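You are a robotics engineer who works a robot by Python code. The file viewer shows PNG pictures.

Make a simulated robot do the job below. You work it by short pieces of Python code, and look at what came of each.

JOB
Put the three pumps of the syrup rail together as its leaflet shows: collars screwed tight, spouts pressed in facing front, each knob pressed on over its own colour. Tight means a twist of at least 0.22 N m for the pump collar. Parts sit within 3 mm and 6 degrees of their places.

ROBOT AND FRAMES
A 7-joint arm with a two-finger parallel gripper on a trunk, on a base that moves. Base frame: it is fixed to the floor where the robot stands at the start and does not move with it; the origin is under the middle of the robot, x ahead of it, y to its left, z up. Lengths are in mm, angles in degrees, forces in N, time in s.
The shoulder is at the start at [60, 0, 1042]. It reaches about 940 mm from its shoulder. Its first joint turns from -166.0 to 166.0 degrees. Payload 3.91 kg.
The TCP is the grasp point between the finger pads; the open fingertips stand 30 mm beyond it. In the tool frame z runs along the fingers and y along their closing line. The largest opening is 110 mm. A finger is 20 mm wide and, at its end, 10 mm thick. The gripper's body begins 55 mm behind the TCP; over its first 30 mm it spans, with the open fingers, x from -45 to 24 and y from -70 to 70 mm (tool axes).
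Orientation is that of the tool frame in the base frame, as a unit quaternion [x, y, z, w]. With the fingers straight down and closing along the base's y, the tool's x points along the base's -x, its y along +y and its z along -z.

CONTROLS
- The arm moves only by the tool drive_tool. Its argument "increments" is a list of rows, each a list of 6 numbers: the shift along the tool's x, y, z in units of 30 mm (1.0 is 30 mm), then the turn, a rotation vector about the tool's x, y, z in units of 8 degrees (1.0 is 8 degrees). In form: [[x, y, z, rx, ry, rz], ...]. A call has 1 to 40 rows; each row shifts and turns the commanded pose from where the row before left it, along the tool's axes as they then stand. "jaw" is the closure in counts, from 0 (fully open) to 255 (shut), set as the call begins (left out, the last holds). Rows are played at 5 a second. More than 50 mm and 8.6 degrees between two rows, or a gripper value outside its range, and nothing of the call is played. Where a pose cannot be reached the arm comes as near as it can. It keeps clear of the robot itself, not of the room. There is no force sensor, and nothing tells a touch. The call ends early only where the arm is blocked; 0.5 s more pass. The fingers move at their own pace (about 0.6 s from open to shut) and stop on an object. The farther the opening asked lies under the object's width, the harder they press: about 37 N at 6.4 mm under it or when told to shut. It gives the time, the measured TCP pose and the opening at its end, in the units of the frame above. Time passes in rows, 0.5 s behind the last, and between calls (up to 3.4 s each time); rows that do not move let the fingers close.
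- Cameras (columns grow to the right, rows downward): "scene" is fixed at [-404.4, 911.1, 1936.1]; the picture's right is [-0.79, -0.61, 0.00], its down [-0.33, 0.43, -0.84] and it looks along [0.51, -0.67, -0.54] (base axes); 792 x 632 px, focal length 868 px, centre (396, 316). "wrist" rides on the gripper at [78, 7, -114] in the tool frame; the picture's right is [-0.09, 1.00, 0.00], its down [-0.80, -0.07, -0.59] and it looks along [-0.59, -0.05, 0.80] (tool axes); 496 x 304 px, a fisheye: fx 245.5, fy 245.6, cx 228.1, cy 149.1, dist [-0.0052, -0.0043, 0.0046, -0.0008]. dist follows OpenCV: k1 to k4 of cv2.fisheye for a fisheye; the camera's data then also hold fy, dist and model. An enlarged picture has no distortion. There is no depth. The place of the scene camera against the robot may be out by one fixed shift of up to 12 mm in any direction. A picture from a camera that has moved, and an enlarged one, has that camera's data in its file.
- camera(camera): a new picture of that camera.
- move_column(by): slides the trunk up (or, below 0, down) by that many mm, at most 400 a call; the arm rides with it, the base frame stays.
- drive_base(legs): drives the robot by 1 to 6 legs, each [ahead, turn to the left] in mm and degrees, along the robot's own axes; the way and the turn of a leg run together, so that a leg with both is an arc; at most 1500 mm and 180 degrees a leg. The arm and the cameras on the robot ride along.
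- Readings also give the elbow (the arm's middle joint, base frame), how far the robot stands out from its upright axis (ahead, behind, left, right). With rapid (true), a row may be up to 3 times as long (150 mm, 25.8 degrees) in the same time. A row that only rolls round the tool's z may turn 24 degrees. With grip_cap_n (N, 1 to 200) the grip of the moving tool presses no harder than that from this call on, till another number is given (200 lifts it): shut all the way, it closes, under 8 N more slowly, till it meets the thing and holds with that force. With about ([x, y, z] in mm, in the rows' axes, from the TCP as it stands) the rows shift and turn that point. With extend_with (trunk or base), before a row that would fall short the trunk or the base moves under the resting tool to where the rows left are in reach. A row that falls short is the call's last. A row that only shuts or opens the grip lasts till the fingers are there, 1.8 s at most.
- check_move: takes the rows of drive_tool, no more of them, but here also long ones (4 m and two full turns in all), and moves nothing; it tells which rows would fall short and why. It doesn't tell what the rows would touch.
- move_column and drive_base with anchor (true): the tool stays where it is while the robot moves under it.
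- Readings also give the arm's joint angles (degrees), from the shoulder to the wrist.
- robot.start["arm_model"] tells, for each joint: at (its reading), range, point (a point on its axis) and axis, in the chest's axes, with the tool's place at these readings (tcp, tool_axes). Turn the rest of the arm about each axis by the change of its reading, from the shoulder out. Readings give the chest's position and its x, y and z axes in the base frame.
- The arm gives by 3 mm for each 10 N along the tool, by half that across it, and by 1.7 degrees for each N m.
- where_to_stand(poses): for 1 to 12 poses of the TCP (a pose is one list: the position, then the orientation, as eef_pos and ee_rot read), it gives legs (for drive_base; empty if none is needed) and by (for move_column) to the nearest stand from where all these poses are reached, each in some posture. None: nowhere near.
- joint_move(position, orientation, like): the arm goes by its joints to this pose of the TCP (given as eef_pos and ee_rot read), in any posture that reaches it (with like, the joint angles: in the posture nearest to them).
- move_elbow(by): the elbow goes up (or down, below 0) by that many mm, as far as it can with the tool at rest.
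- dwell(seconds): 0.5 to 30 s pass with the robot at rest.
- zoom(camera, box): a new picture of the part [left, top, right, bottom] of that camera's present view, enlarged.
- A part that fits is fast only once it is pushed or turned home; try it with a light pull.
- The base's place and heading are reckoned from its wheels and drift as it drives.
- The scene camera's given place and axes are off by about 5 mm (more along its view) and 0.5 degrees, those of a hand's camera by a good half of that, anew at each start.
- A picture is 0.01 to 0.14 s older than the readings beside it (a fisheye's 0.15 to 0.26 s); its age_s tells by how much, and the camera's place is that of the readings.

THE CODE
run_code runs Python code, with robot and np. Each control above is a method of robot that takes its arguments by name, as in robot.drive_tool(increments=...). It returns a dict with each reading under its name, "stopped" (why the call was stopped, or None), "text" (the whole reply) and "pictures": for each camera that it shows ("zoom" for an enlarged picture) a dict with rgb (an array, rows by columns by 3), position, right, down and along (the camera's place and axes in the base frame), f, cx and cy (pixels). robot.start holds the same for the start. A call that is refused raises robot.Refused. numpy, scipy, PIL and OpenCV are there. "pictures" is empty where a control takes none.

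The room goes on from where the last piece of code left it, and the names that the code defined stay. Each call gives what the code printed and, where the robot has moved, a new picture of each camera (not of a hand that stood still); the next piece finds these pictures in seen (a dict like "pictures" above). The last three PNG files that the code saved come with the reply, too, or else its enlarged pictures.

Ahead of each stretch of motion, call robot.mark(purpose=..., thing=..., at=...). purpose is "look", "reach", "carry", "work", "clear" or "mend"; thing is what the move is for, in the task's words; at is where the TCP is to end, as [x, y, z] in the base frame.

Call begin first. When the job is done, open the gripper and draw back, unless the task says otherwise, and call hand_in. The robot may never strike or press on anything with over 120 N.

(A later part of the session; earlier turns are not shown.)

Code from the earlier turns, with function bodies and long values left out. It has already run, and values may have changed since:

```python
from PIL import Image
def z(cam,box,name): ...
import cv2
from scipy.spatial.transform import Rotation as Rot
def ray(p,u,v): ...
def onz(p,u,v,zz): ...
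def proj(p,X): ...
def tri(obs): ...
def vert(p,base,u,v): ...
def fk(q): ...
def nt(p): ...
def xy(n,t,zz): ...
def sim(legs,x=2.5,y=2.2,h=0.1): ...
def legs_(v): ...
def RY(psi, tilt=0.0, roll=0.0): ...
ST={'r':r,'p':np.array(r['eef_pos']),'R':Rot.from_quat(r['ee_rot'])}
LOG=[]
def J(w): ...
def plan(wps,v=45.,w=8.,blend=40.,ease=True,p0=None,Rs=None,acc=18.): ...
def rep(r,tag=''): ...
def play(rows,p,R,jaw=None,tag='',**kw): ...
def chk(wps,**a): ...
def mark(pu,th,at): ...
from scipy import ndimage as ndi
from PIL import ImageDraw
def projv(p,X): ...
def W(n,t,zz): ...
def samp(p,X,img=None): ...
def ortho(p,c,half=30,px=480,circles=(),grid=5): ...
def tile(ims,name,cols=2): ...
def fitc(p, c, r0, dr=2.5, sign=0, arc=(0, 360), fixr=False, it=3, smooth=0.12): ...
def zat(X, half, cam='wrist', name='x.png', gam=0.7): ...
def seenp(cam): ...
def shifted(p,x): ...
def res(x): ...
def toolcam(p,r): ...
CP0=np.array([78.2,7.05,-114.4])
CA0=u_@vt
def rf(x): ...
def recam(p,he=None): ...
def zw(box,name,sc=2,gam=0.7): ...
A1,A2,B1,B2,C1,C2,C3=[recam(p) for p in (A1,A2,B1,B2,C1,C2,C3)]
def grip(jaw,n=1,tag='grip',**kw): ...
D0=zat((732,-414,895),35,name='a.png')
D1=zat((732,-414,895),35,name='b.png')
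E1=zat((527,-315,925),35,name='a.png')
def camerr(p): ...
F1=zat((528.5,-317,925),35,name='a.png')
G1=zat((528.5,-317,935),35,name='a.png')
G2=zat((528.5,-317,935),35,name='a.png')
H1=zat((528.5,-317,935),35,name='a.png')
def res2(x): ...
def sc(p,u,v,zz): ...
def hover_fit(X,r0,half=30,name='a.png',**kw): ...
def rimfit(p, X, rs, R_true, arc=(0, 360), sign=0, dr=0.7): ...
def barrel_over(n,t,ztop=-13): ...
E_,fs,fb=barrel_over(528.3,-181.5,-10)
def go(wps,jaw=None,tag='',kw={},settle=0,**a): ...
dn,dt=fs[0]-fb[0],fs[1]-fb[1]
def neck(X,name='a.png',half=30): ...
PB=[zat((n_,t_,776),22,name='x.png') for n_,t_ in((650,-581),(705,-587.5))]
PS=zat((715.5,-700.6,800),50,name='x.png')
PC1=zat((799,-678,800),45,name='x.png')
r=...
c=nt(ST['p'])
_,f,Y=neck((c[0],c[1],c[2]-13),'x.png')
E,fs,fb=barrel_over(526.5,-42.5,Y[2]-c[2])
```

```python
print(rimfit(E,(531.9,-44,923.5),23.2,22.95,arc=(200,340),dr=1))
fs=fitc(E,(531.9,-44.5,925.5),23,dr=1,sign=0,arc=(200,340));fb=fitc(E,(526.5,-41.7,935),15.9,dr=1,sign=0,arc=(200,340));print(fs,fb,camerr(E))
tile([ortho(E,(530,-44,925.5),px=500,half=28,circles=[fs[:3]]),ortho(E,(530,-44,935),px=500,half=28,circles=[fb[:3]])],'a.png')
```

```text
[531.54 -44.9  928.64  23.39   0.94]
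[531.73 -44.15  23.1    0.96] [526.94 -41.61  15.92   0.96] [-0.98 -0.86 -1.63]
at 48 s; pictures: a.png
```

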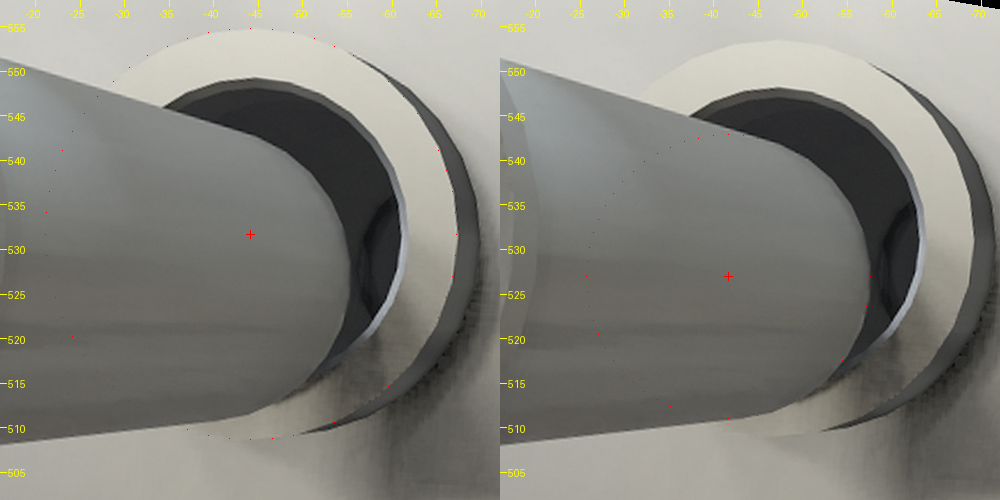

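```python
c=nt(ST['p']);dn,dt=fs[0]-fb[0],fs[1]-fb[1]
r=go([(xy(c[0]+dn,c[1]+dt,1081.5),RY(90),6),(xy(c[0]+dn,c[1]+dt,1062),RY(90),7)],blend=1,settle=1)
F=zat((531.5,-44,925),35,name='a.png')
```

```text
t 48.8 cmd [ 531.29  -45.04 1062.  ] err [ 1.1   0.16 -2.  ] rot [-0.15  0.17  0.16] open 29.1 q [-17.5, 12.4, 26.4, 108.5, -6.2, 60.7, -43.4] ch 1042.3
at 49 s; pictures: scene, wrist, a.png
```

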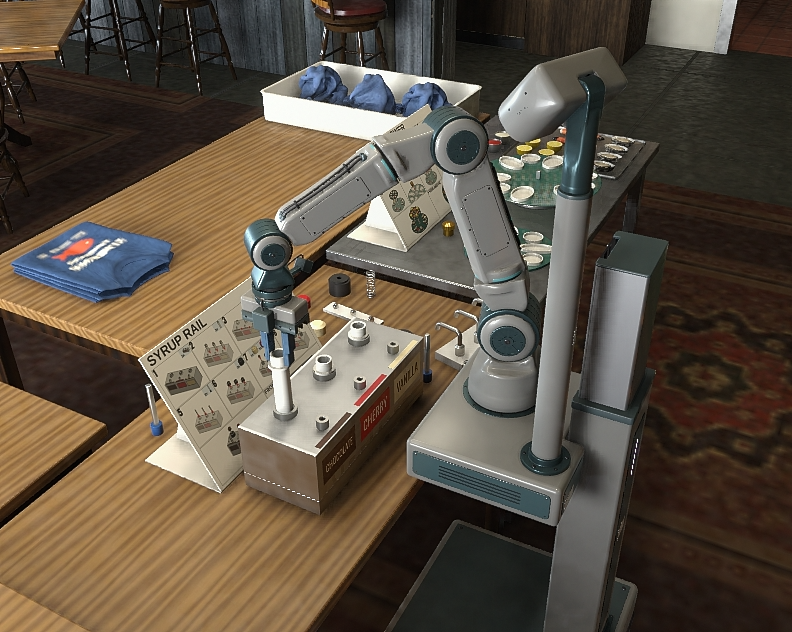

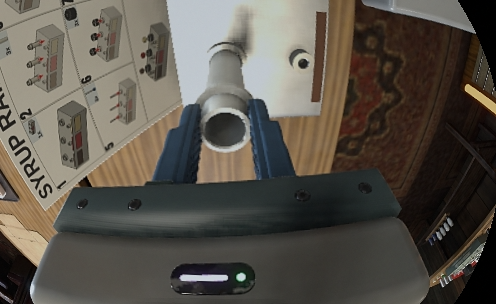

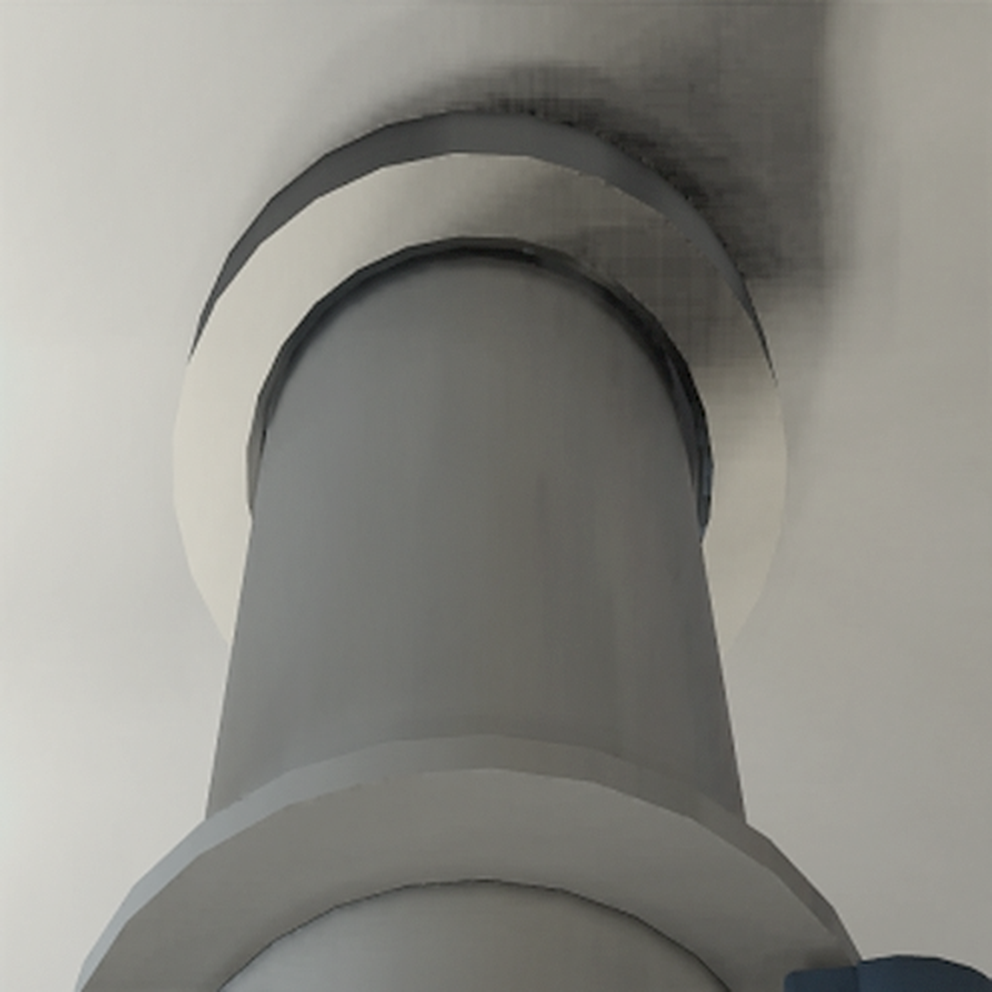

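```python
c=nt(ST['p'])
r=go([(xy(c[0]+.2,c[1],973),RY(90),35),(xy(c[0]+.2,c[1],962),RY(90),8)],blend=2)
mark('clear','pump barrel',xy(c[0],c[1],1005))
r=grip(J(50),n=2)
_,f0_,Y0=neck((c[0],c[1]+.5,950),'x.png');S=zat((535,-50,945),60,cam='scene',name='b.png')
for q,uv,a in((PB[0],(478,494),(A2,259,451)),(PB[1],(484,498),(A2,188,448))):
    X,e=tri([(q,*uv),a]);print(nt(X),e,np.linalg.norm(X-q['position'])*80/q['f'])
mark('reach','valve ball',xy(649,-581,800))
r=go([(xy(c[0],c[1],1015),RY(90)),(xy(560,-400,1015),RY(90)),(xy(649,-581,960),RY(90)),(xy(649,-581,835),RY(90))],blend=40,settle=2,jaw=J(40))
Pb=zat((649,-581,776),20,name='a.png')
```

```text
t 50.4 cmd [531.49 -45.04 962.  ] err [ 0.52  0.32 -1.3 ] rot [0.09 0.07 0.07] open 28.8 q [-19.7, 20.6, 24.5, 116.3, -11.6, 45.5, -38.8] ch 1042.3  
grip t 51.1 cmd [531.49 -45.04 962.  ] err [ 0.84  1.59 -2.2 ] rot [-0.34 -0.13  0.32] open 49.9 q [-20.3, 20.8, 24.2, 116.1, -12.2, 45.6, -38.0] ch 1042.3  
neck [531.21 -46.64  12.28   1.  ] byradius [531.17 -46.93 950.48]
[ 649.64 -581.33  773.01] [0.3577392721420976, 0.3577392721422788] 7.676094444700254
[ 704.71 -587.66  773.  ] [0.320868759373445, 0.320868759373796] 7.7222811313566355
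 t 55.5 cmd [ 649. -581.  835.] err [ 2.99 -0.99  0.2 ] rot [-0.34 -0.13  0.32] open 40.0 q [30.3, 41.3, 0.6, 103.2, -1.1, 35.3, -118.8] ch 1042.3
at 55 s; pictures: scene, wrist, x.png, b.png, a.png
```

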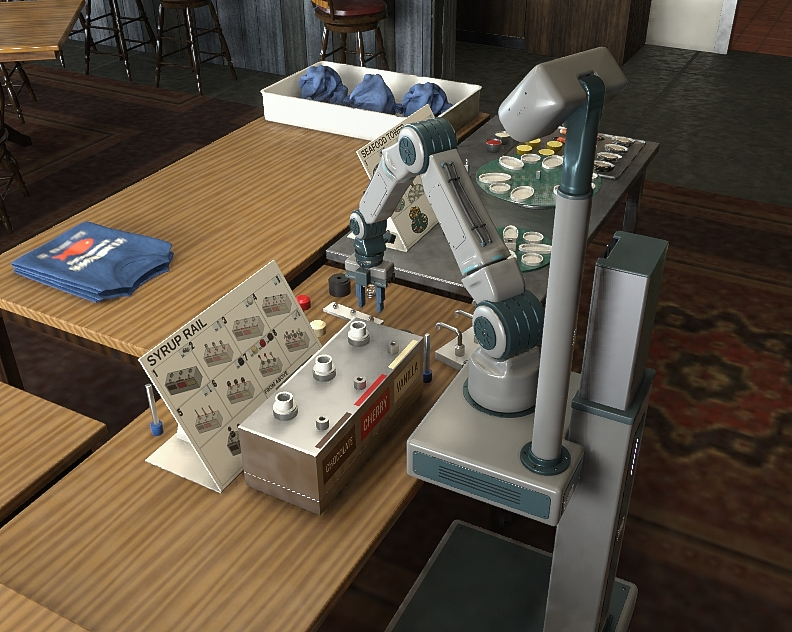

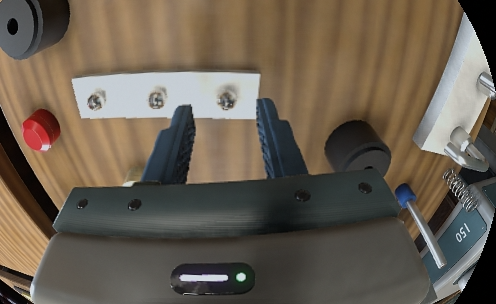

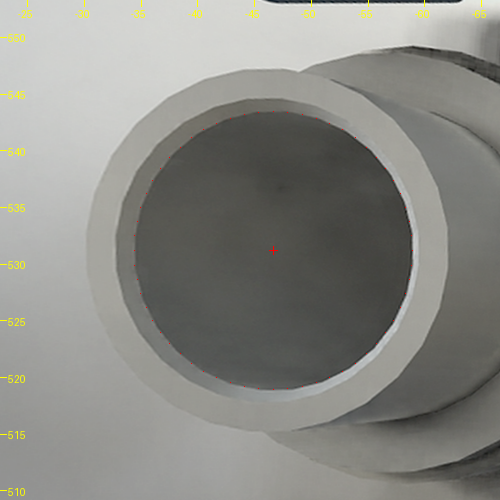

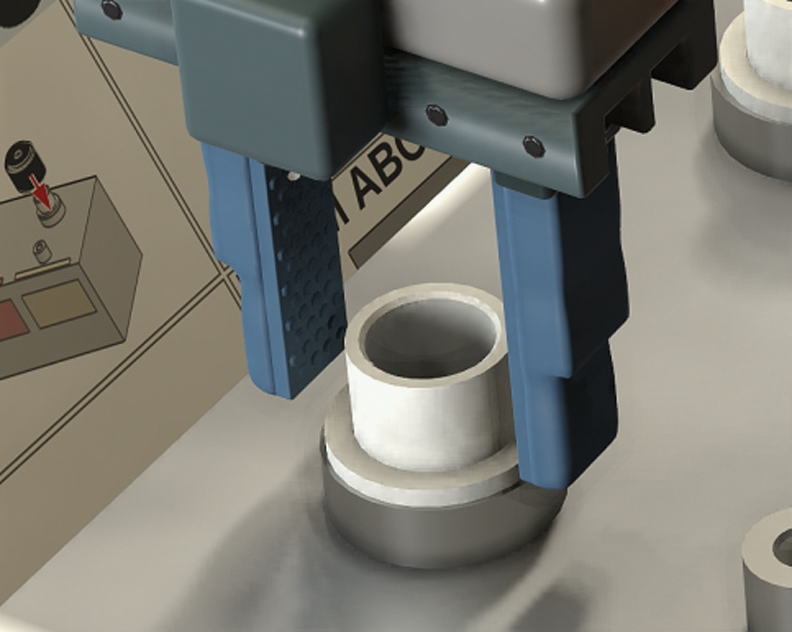

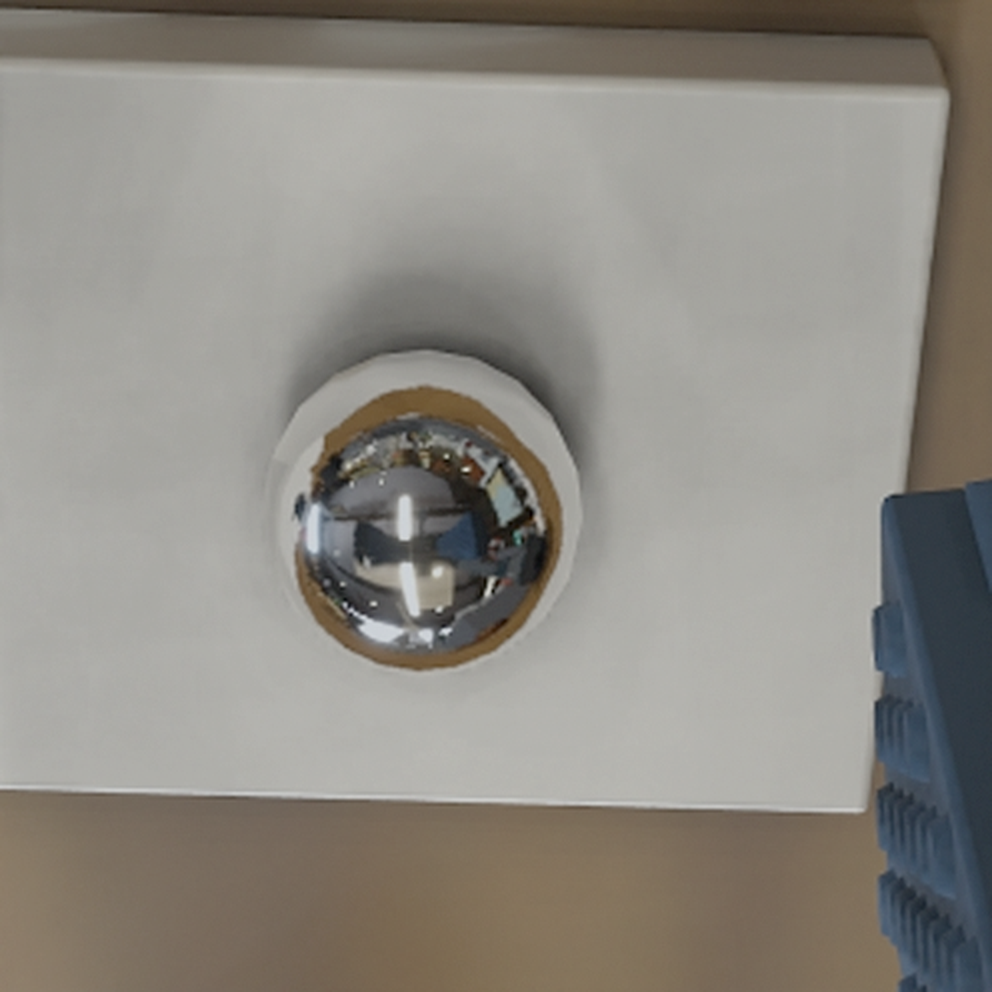

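```python
def camrot(p): return nt(np.degrees((p['Rt']*p['cmd'][1].inv()).as_rotvec()))
for q in (A1,C1,D0,D1,E1,F1,G1,G2,H1,E_,PS,E,F,_,Pb): print(q['rd']['time'],camerr(q),nt(np.array(q['rd']['eef_pos'])-q['cmd'][0]),camrot(q),nt(np.degrees((Rot.from_quat(q['rd']['ee_rot'])*q['cmd'][1].inv()).as_rotvec())))
X,e=tri([(Pb,426,512),(PB[0],478,494),(A2,259,451)]);print(nt(X),e,np.linalg.norm(X-Pb['position'])*157/Pb['f'])
X,e=tri([(Pb,949,95),(PB[0],746,291)]);print(nt(X),e)
X,e=tri([(Pb,865,811),(PB[0],711,621)]);print(nt(X),e)
for zz in(773,775):print(nt(onz(Pb,426,512,zz)))
```

```text
13.0 [ 0.9  -1.42  0.14] [ 0.82 -1.38  0.5 ] [-0.17  0.23  0.04] [-0.15  0.17  0.07]
14.7 [ 0.18 -0.92 -0.4 ] [ 0.5  -0.87 -0.3 ] [-0.2   0.27  0.06] [-0.22  0.26  0.07]
15.8 [ 0.04 -0.32 -0.24] [-0.06  0.08  0.9 ] [-0.08  0.32  0.14] [-0.22  0.26  0.07]
16.7 [-0.42 -2.13 -0.23] [-0.04  0.18  1.4 ] [-0.09  0.13  0.16] [-0.    0.    0.16]
19.4 [-0.15  0.14  0.27] [1.11 1.54 0.1 ] [-0.16  0.13  0.18] [-0.07  0.09  0.16]
20.4 [-0.65 -0.7   0.08] [1.12 0.72 0.  ] [0.   0.22 0.24] [0.01 0.16 0.07]
21.9 [-0.25 -2.09  4.54] [ 0.05 -0.92  4.1 ] [-0.06 -0.14  0.25] [-0.01 -0.16  0.07]
22.8 [ 0.23 -1.04 -1.1 ] [2.23 0.03 0.9 ] [-0.07  0.05  0.19] [-0.16  0.01  0.16]
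23.7 [ 0.06 -0.96 -0.6 ] [0.57 0.41 0.  ] [-0.    0.01  0.23] [-0.    0.    0.16]
33.2 [ 3.06 -0.35  0.35] [ 3.15 -0.25 -1.5 ] [-0.03  0.05  0.18] [-0.09 -0.07  0.16]
40.6 [-0.34  0.75  1.58] [0.8 0.7 1.3] [0.06 0.05 0.33] [-0.    0.    0.16]
47.6 [-0.98 -0.86 -1.63] [ 0.57 -0.89 -2.5 ] [-0.09  0.07  0.19] [-0.07  0.09  0.16]
48.8 [-0.79  0.32  0.22] [ 1.1   0.16 -2.  ] [-0.19  0.12  0.2 ] [-0.15  0.17  0.16]
51.1 [ 0.86 -0.48 -2.4 ] [ 0.84  1.59 -2.2 ] [-0.38 -0.16  0.16] [-0.34 -0.13  0.32]
55.5 [ 2.47 -1.56 -0.93] [ 2.99 -0.99  0.2 ] [-0.32 -0.02  0.22] [-0.34 -0.13  0.32]
[ 649.24 -580.29  774.11] [2.519267289183388, 1.7766008500200086, 0.8449075465468078] 8.010339694992712
[ 621.28 -590.48  755.32] [1.423465345136108, 1.4234653451359323]
[ 625.98 -545.89  750.72] [1.4096328673873255, 1.409632867387423]
[ 648.27 -577.27  773.  ]
[ 648.18 -578.18  775.  ]
at 55 s; pictures: none, as the robot has not moved
```

```python
def rebase(gp=0.7,gr=0.8):
    # pull my idea of the commanded pose toward the readings (free air only); no motion
    r=ST['r'];w=seenp('wrist');M=np.array([w[k] for k in('right','down','along')]).T@CA0;u,_,vt=np.linalg.svd(M);Rc=Rot.from_matrix(u@vt)
    pc_=w['position']-Rc.apply(CP0);e=(np.array(r['eef_pos'])+pc_)/2-ST['p']
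    a=((Rot.from_quat(r['ee_rot'])*ST['R'].inv()).as_rotvec()+(Rc*ST['R'].inv()).as_rotvec())/2
    ST['p']=ST['p']+gp*e;ST['R']=Rot.from_rotvec(gr*a)*ST['R'];print('rebase',nt(e),nt(np.degrees(a)))
def sphere(X,name='a.png',R=8.):
    p=zat(X,20,name='x.png');o=p['position'];g=p['rgb'].astype(float);best=None
    d=xy(*X)-o;L=np.linalg.norm(d);d/=L;e1=np.cross(d,[0,0,1.]);e1/=np.linalg.norm(e1);e2=np.cross(d,e1)
    gg=np.linspace(-16,16,640);im=samp(p,o+d*L+gg[None,:,None]*e1+gg[:,None,None]*e2)
    gr=np.sqrt(sum(ndi.gaussian_filter(im[...,k],1.5,order=o_)**2 for k in range(3) for o_ in((0,1),(1,0))));gr=np.minimum(gr,1.5)
    dark=(np.abs(im-np.median(im.reshape(-1,3),0)).max(2)>45)
    for rr in np.arange(7.6,8.45,.05):
        K=np.zeros((361,361),np.float32);cv2.circle(K,(180,180),int(round(rr*20)),1,2);K2=np.zeros_like(K);cv2.circle(K2,(180,180),int(round(rr*20))+9,1,2)
        sc_=cv2.filter2D(gr.astype(np.float32),-1,K/K.sum()-K2/K2.sum());sc_[:200]=sc_[440:]=-9;sc_[:,:200]=sc_[:,440:]=-9;i=np.unravel_index(sc_.argmax(),sc_.shape)
        if best is None or sc_[i]>best[0]: best=(sc_[i],rr,i)
    _,rr,i=best;dd=d*L+gg[i[1]]*e1+gg[i[0]]*e2;I=Image.fromarray(im.astype('uint8'));ImageDraw.Draw(I).ellipse([i[1]-rr*20,i[0]-rr*20,i[1]+rr*20,i[0]+rr*20],outline='red');I.save(name)
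    Y=nt(o+dd*R/rr);Z=nt(o+dd*(X[2]-o[2])/dd[2]);print('sphere',rr,best[0],'byradius',Y,'atz',Z);return Y,Z
Y,Z=sphere((648.2,-577.8,774),'a.png')
r=go([(xy(648.2,-577.8,818),RY(90)),(xy(648.2,-577.8,798.5),RY(90))],v=18,blend=6,jaw=J(30))
r=grip(255,n=2)
Gb=zat((648.2,-577.8,775),25,name='b.png');S=zat((655,-590,785),50,cam='scene',name='c.png')
```

```text
sphere 7.999999999999998 0.37506256 byradius [ 648.49 -577.67  774.07] atz [ 648.49 -577.63  774.  ]
 t 56.5 cmd [ 648.2 -577.8  798.5] err [0.3  0.45 0.5 ] rot [-0.34 -0.13  0.32] open 30.0 q [29.4, 45.0, -0.3, 103.9, -0.1, 30.9, -119.3] ch 1042.6  
grip t 57.3 cmd [ 648.2 -577.8  798.5] err [0.39 0.33 0.6 ] rot [-0.34 -0.13  0.32] open 13.8 q [29.5, 45.0, -0.3, 103.9, -0.1, 30.9, -119.3] ch 1042.6
at 57 s; pictures: scene, wrist, a.png, b.png, c.png
```

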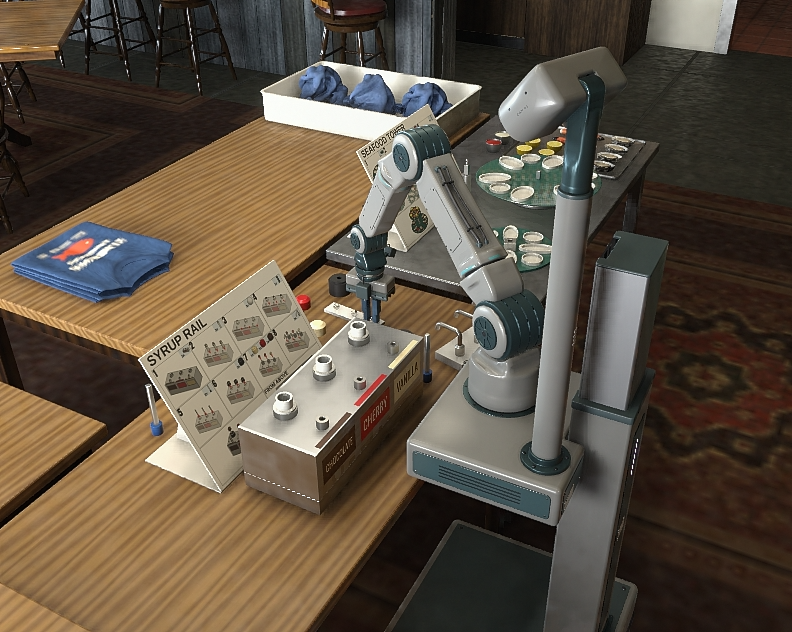

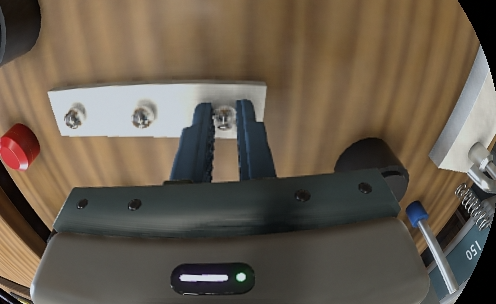

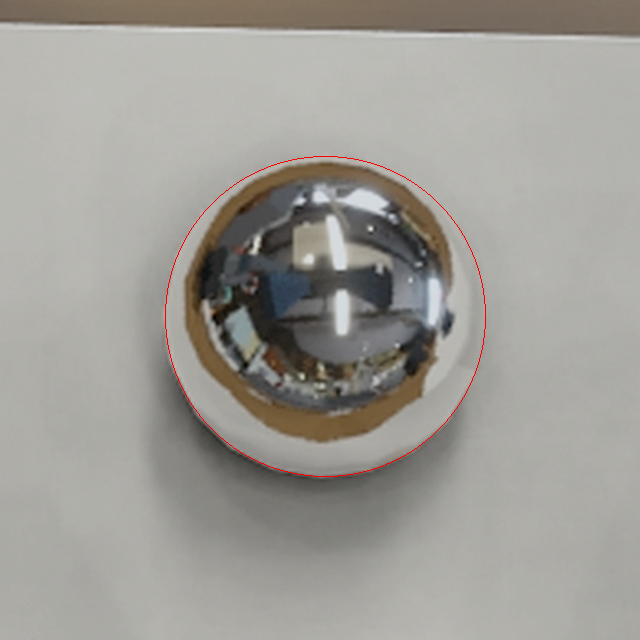

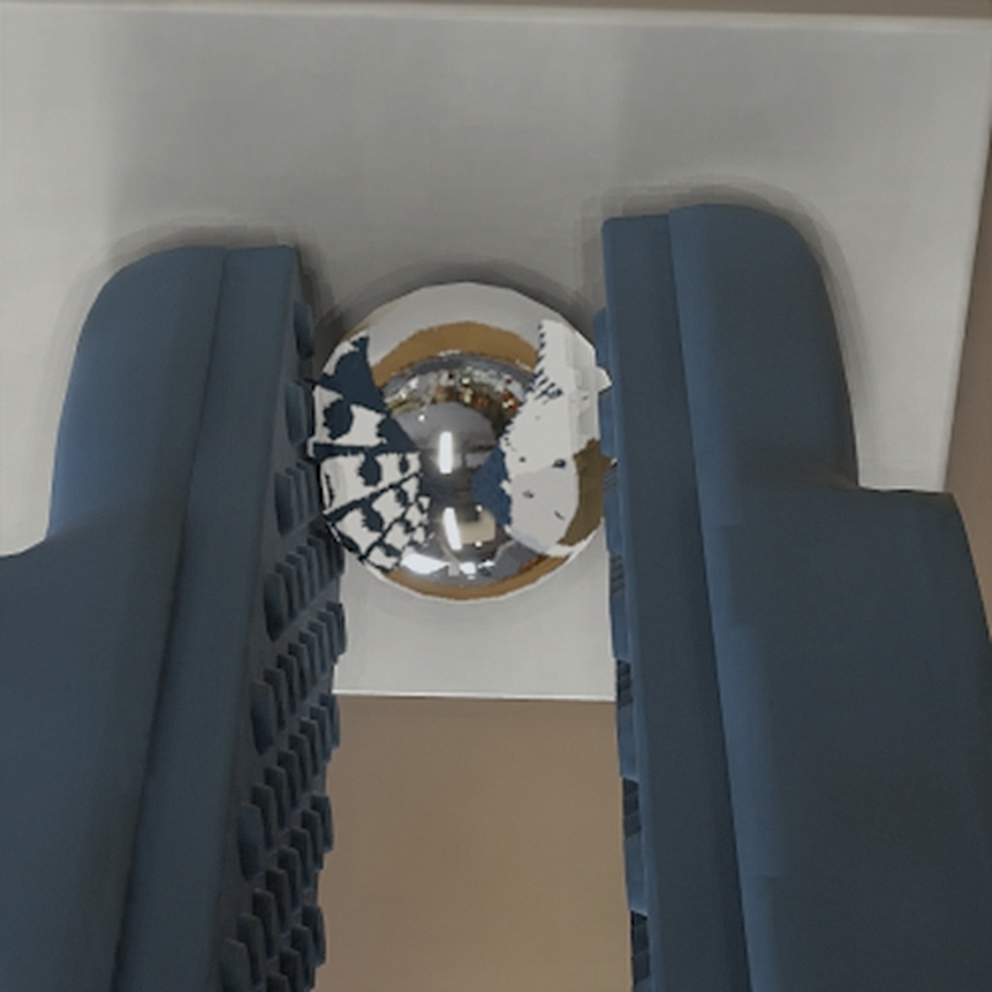

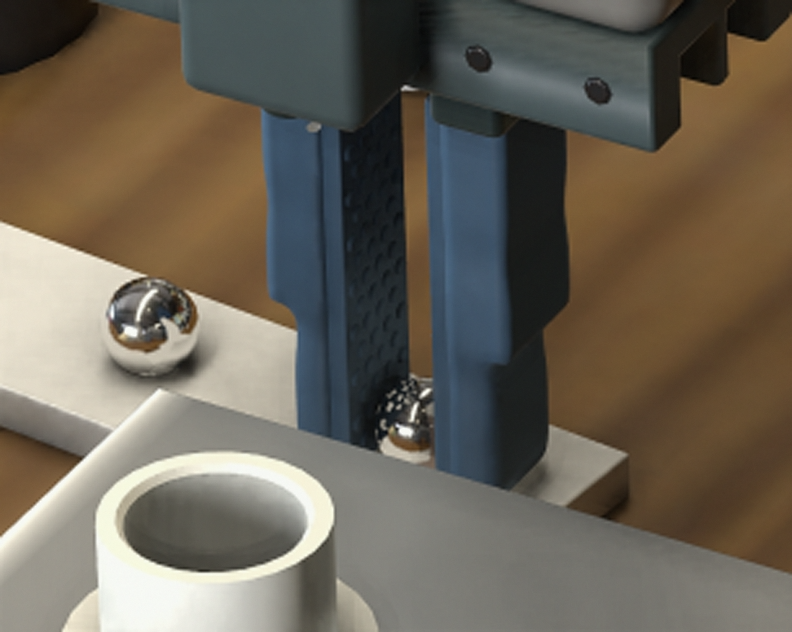

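```python
rebase(0.5,0.9)
SK={0:np.array([531.4,-45.8]),1:np.array([529.6,-180.5]),2:np.array([528.7,-316.5])}
def rimfind(p,X,r0=16.,rng=6,arcs=((40,140),(220,320)),sign=0):
    g=p['rgb'].astype(float).mean(2);a=np.radians(np.concatenate([np.arange(*A,4.) for A in arcs]));best=None
    dn_,dt_=np.meshgrid(np.arange(-rng,rng+.01,.2),np.arange(-rng,rng+.01,.2),indexing='ij')
    f=lambda rr:samp(p,W(X[0]+dn_[...,None]+rr*np.cos(a),X[1]+dt_[...,None]+rr*np.sin(a),X[2]),g)
    r0s=np.atleast_1d(r0);sg=np.broadcast_to(sign,r0s.shape);sc_=0
    for rr,s_ in zip(r0s,sg):
        d=f(rr+.3)-f(rr-.3);d=np.abs(d) if s_==0 else d*s_;sc_=sc_+np.clip(d,-10,20).mean(-1)
    i=np.unravel_index(sc_.argmax(),sc_.shape);return np.array([X[0]+dn_[i],X[1]+dt_[i],sc_[i]])
def mouth(k,zz=948.5,arcs=((0,360),),name='a.png'):
    c=nt(ST['p']);X=(SK[k][0],SK[k][1],zz);p=zat(X,28,name='x.png');f=rimfind(p,X,(16.,13.2),arcs=arcs,sign=(0,1))
    tile([ortho(p,X,half=24,px=600,circles=[(f[0],f[1],16),(f[0],f[1],13.2)])],name);print('mouth',f,'minus tcp',f[:2]-c[:2]);return p,f
mark('carry','valve ball',xy(*SK[0],984))
r=go([(xy(648,-578,900),RY(90)),(xy(600,-480,1015),RY(90)),(xy(535,-250,1015),RY(90)),(xy(*SK[0],1015),RY(90)),(xy(*SK[0],985),RY(90))],blend=45,settle=2)
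p,f=mouth(0);S=zat((535,-50,955),50,cam='scene',name='b.png')
```

```text
rebase [-0.05 -0.91  0.3 ] [-0.33 -0.14  0.26]
 t 61.6 cmd [531.4 -45.8 985. ] err [3.25 0.44 1.7 ] rot [ 0.18  0.15 -0.33] open 13.8 q [-18.3, 18.5, 25.9, 114.2, -10.4, 49.6, -39.5] ch 1042.6  
mouth [529.4  -47.8   16.94] minus tcp [-2. -2.]
at 62 s; pictures: scene, wrist, x.png, a.png, b.png
```

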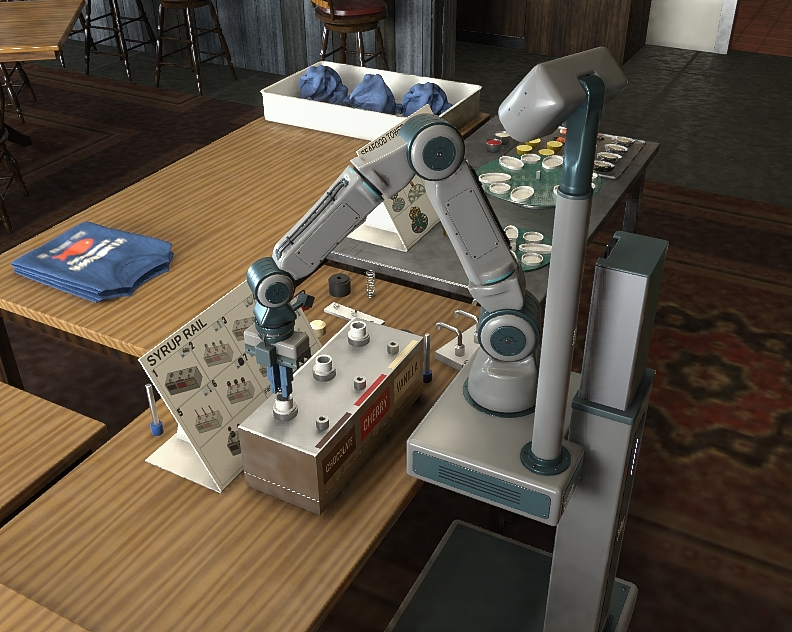

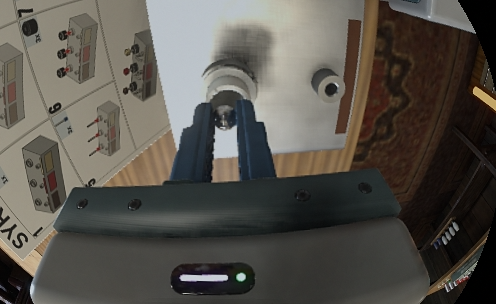

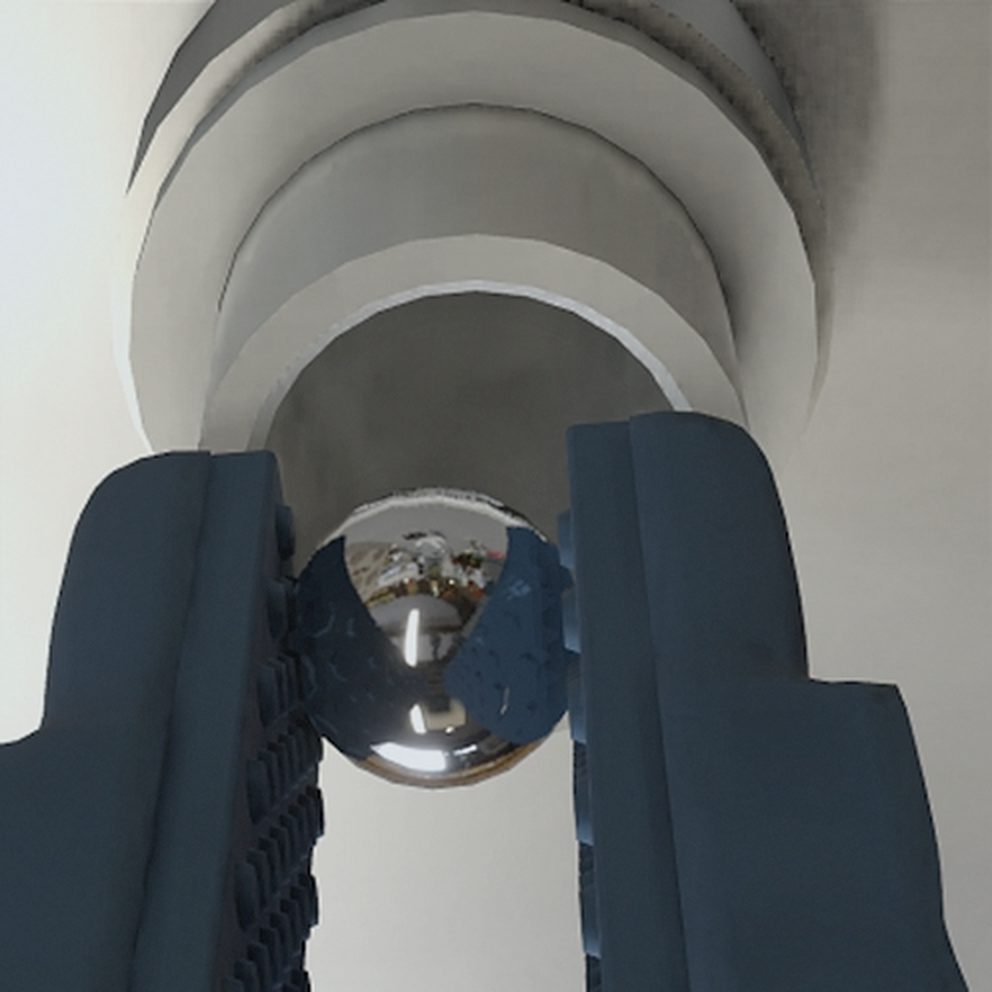

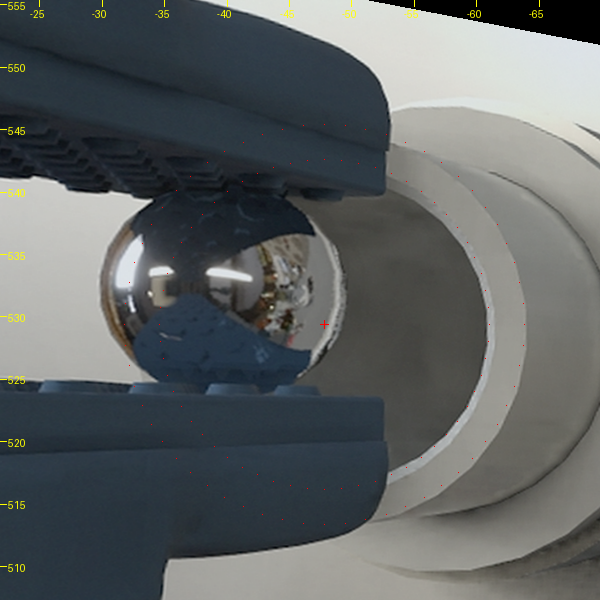

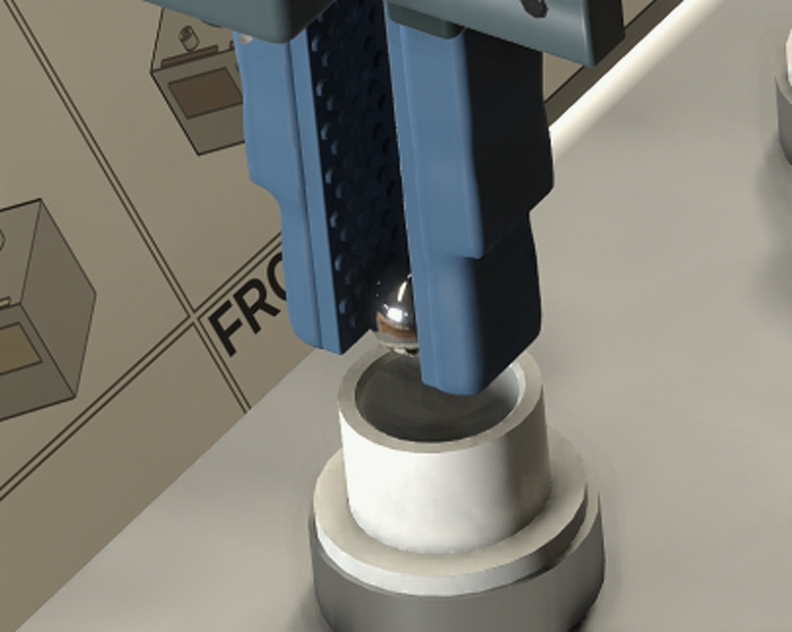

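```python
dl=Rot.from_rotvec(np.radians(0.9*xy(-0.33,-0.14,0.26)));p0_=xy(648.2,-577.8,798.5)
ST['p']=dl.inv().apply(ST['p']-p0_-0.5*xy(-0.05,-0.91,0.3))+p0_;ST['R']=dl.inv()*ST['R'];rep(ST['r'])
c=nt(ST['p'])
r=go([(xy(c[0]-2,c[1]-1.2,983),RY(90))],v=6)
mark('clear','valve ball',xy(c[0]-2,c[1]-1.2,1015))
r=grip(J(30),n=3)
p,f=mouth(0,950);S=zat((535,-50,955),50,cam='scene',name='b.png')
```

```text
t 61.6 cmd [534.01 -45.85 987.86] err [ 0.63  0.48 -1.16] rot [-0.12  0.02 -0.1 ] open 13.8 q [-18.3, 18.5, 25.9, 114.2, -10.4, 49.6, -39.5] ch 1042.6  
 t 62.2 cmd [532.01 -47.05 983.  ] err [ 0.78  0.88 -1.4 ] rot [ 0.18  0.15 -0.33] open 13.8 q [-18.3, 18.7, 25.8, 115.0, -10.6, 48.6, -39.4] ch 1042.6  
grip t 63.2 cmd [532.01 -47.05 983.  ] err [ 0.4   1.04 -1.7 ] rot [0.09 0.07 0.16] open 30.0 q [-18.3, 18.7, 25.9, 115.0, -10.7, 48.5, -39.8] ch 1042.6  
mouth [531.   -46.6   26.69] minus tcp [-1.01  0.45]
at 63 s; pictures: scene, wrist, x.png, a.png, b.png
```

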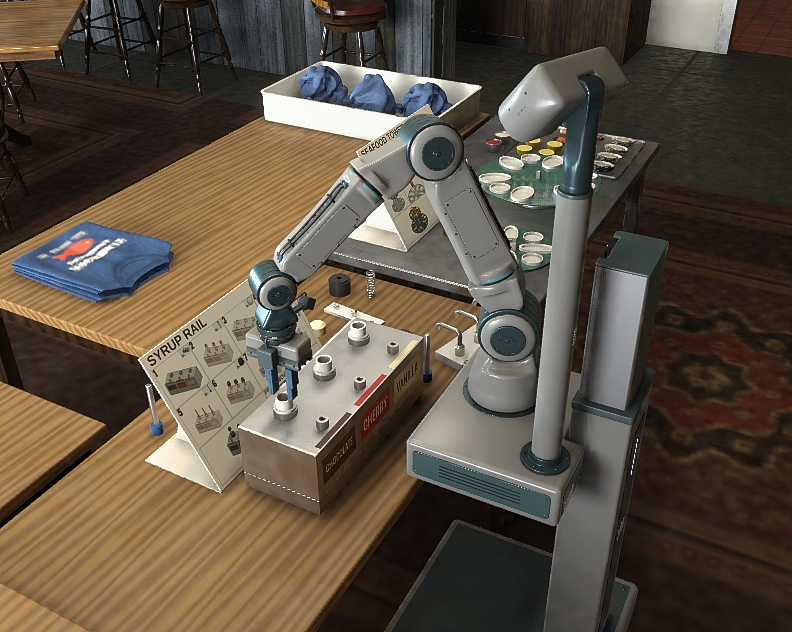

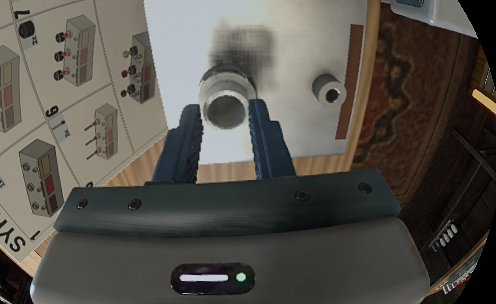

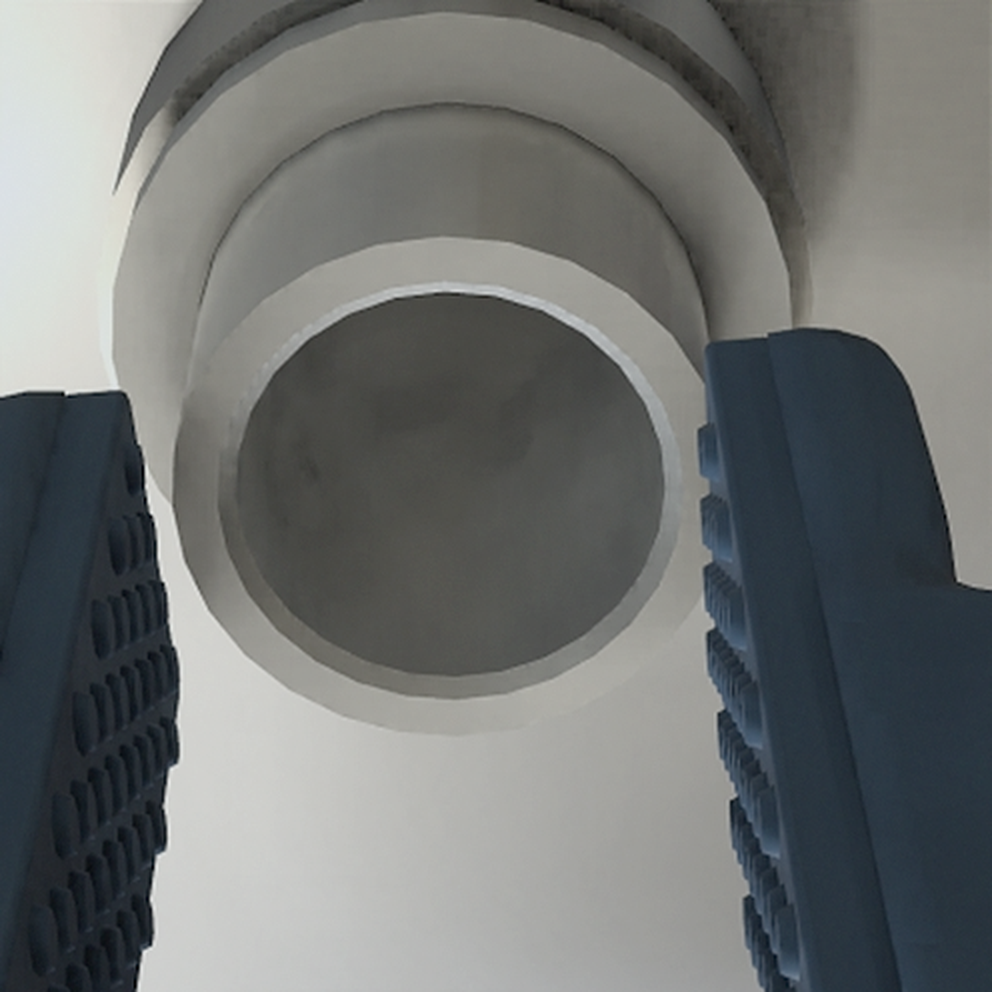

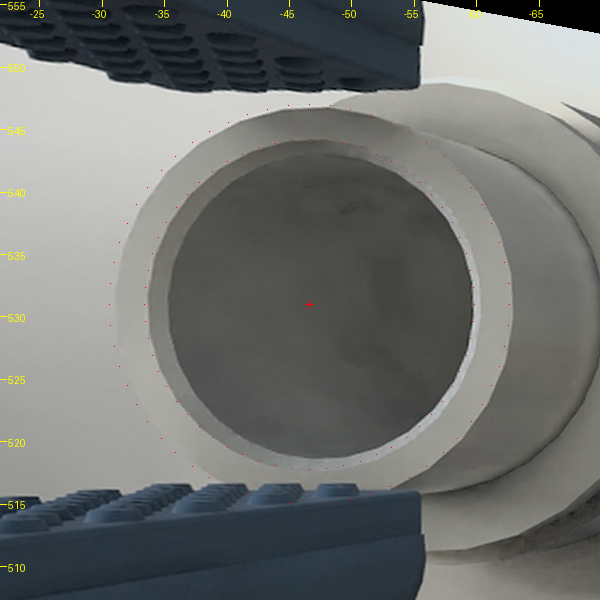

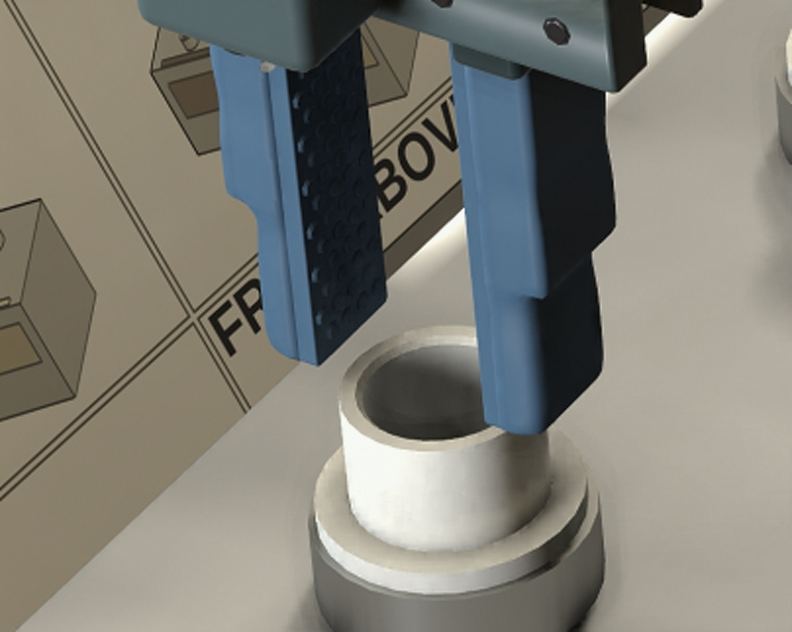

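```python
def get_ball(n,t):
    c=nt(ST['p']);mark('reach','valve ball',xy(n,t,799))
    wp=[(xy(c[0],c[1],1012),RY(90))]
    if c[1]>-380: wp.append((xy(560,-400,1012),RY(90)))
    go(wp+[(xy(n,t,950),RY(90)),(xy(n,t,828),RY(90))],blend=40,settle=2,jaw=J(32))
    Y,Z=sphere((n,t,774.5),'c.png');assert abs(Y[2]-774.5)<4 and np.linalg.norm(Z[:2]-[n,t])<6
    Y=(Y+Z)/2
    go([(xy(Y[0],Y[1],815),RY(90)),(xy(Y[0],Y[1],Y[2]+24.5),RY(90))],v=18,blend=6)
    r=grip(255,n=2);assert 12<r['opening']<16.5
def bring_ball(k):
    c=nt(ST['p']);mark('carry','valve ball',xy(*SK[k],982))
    wp=[(xy(c[0],c[1],900),RY(90)),(xy(600,-480,1015),RY(90))]
    go(wp+[(xy(*SK[k],1015),RY(90)),(xy(*SK[k],984),RY(90))],blend=45,settle=2)
    return mouth(k,949)
SK[0]=np.array([531.1,-46.4])
get_ball(703.8,-585.5);p,f=bring_ball(1);S=zat((535,-185,955),50,cam='scene',name='b.png')
```

```text
t 67.6 cmd [ 703.8 -585.5  828. ] err [-0.11  1.04 -0.8 ] rot [-0.25 -0.06  0.32] open 31.9 q [28.4, 47.1, 1.3, 92.2, -1.8, 40.7, -116.0] ch 1042.5  
sphere 7.949999999999998 0.44799238 byradius [ 702.4  -585.58  773.13] atz [ 702.34 -586.2   774.5 ]
 t 68.5 cmd [ 702.37 -585.89  798.32] err [-0.02 -1.69  0.08] rot [-0.25 -0.06  0.32] open 31.9 q [28.7, 50.2, 1.4, 91.9, -2.1, 37.8, -116.0] ch 1042.5  
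grip t 69.3 cmd [ 702.37 -585.89  798.32] err [ 1.41 -1.01  0.08] rot [-0.25 -0.06  0.32] open 13.7 q [28.7, 50.1, 1.4, 91.9, -2.1, 37.9, -116.0] ch 1042.5  
 t 73.0 cmd [ 529.6 -180.5  984. ] err [2.56 2.12 0.2 ] rot [-0.16  0.01  0.07] open 13.7 q [-4.7, 8.4, 21.0, 128.0, -4.5, 44.4, -61.1] ch 1042.1  
mouth [ 526.4  -182.5    14.85] minus tcp [-3.2 -2. ]
at 73 s; pictures: scene, wrist, x.png, a.png, b.png
```

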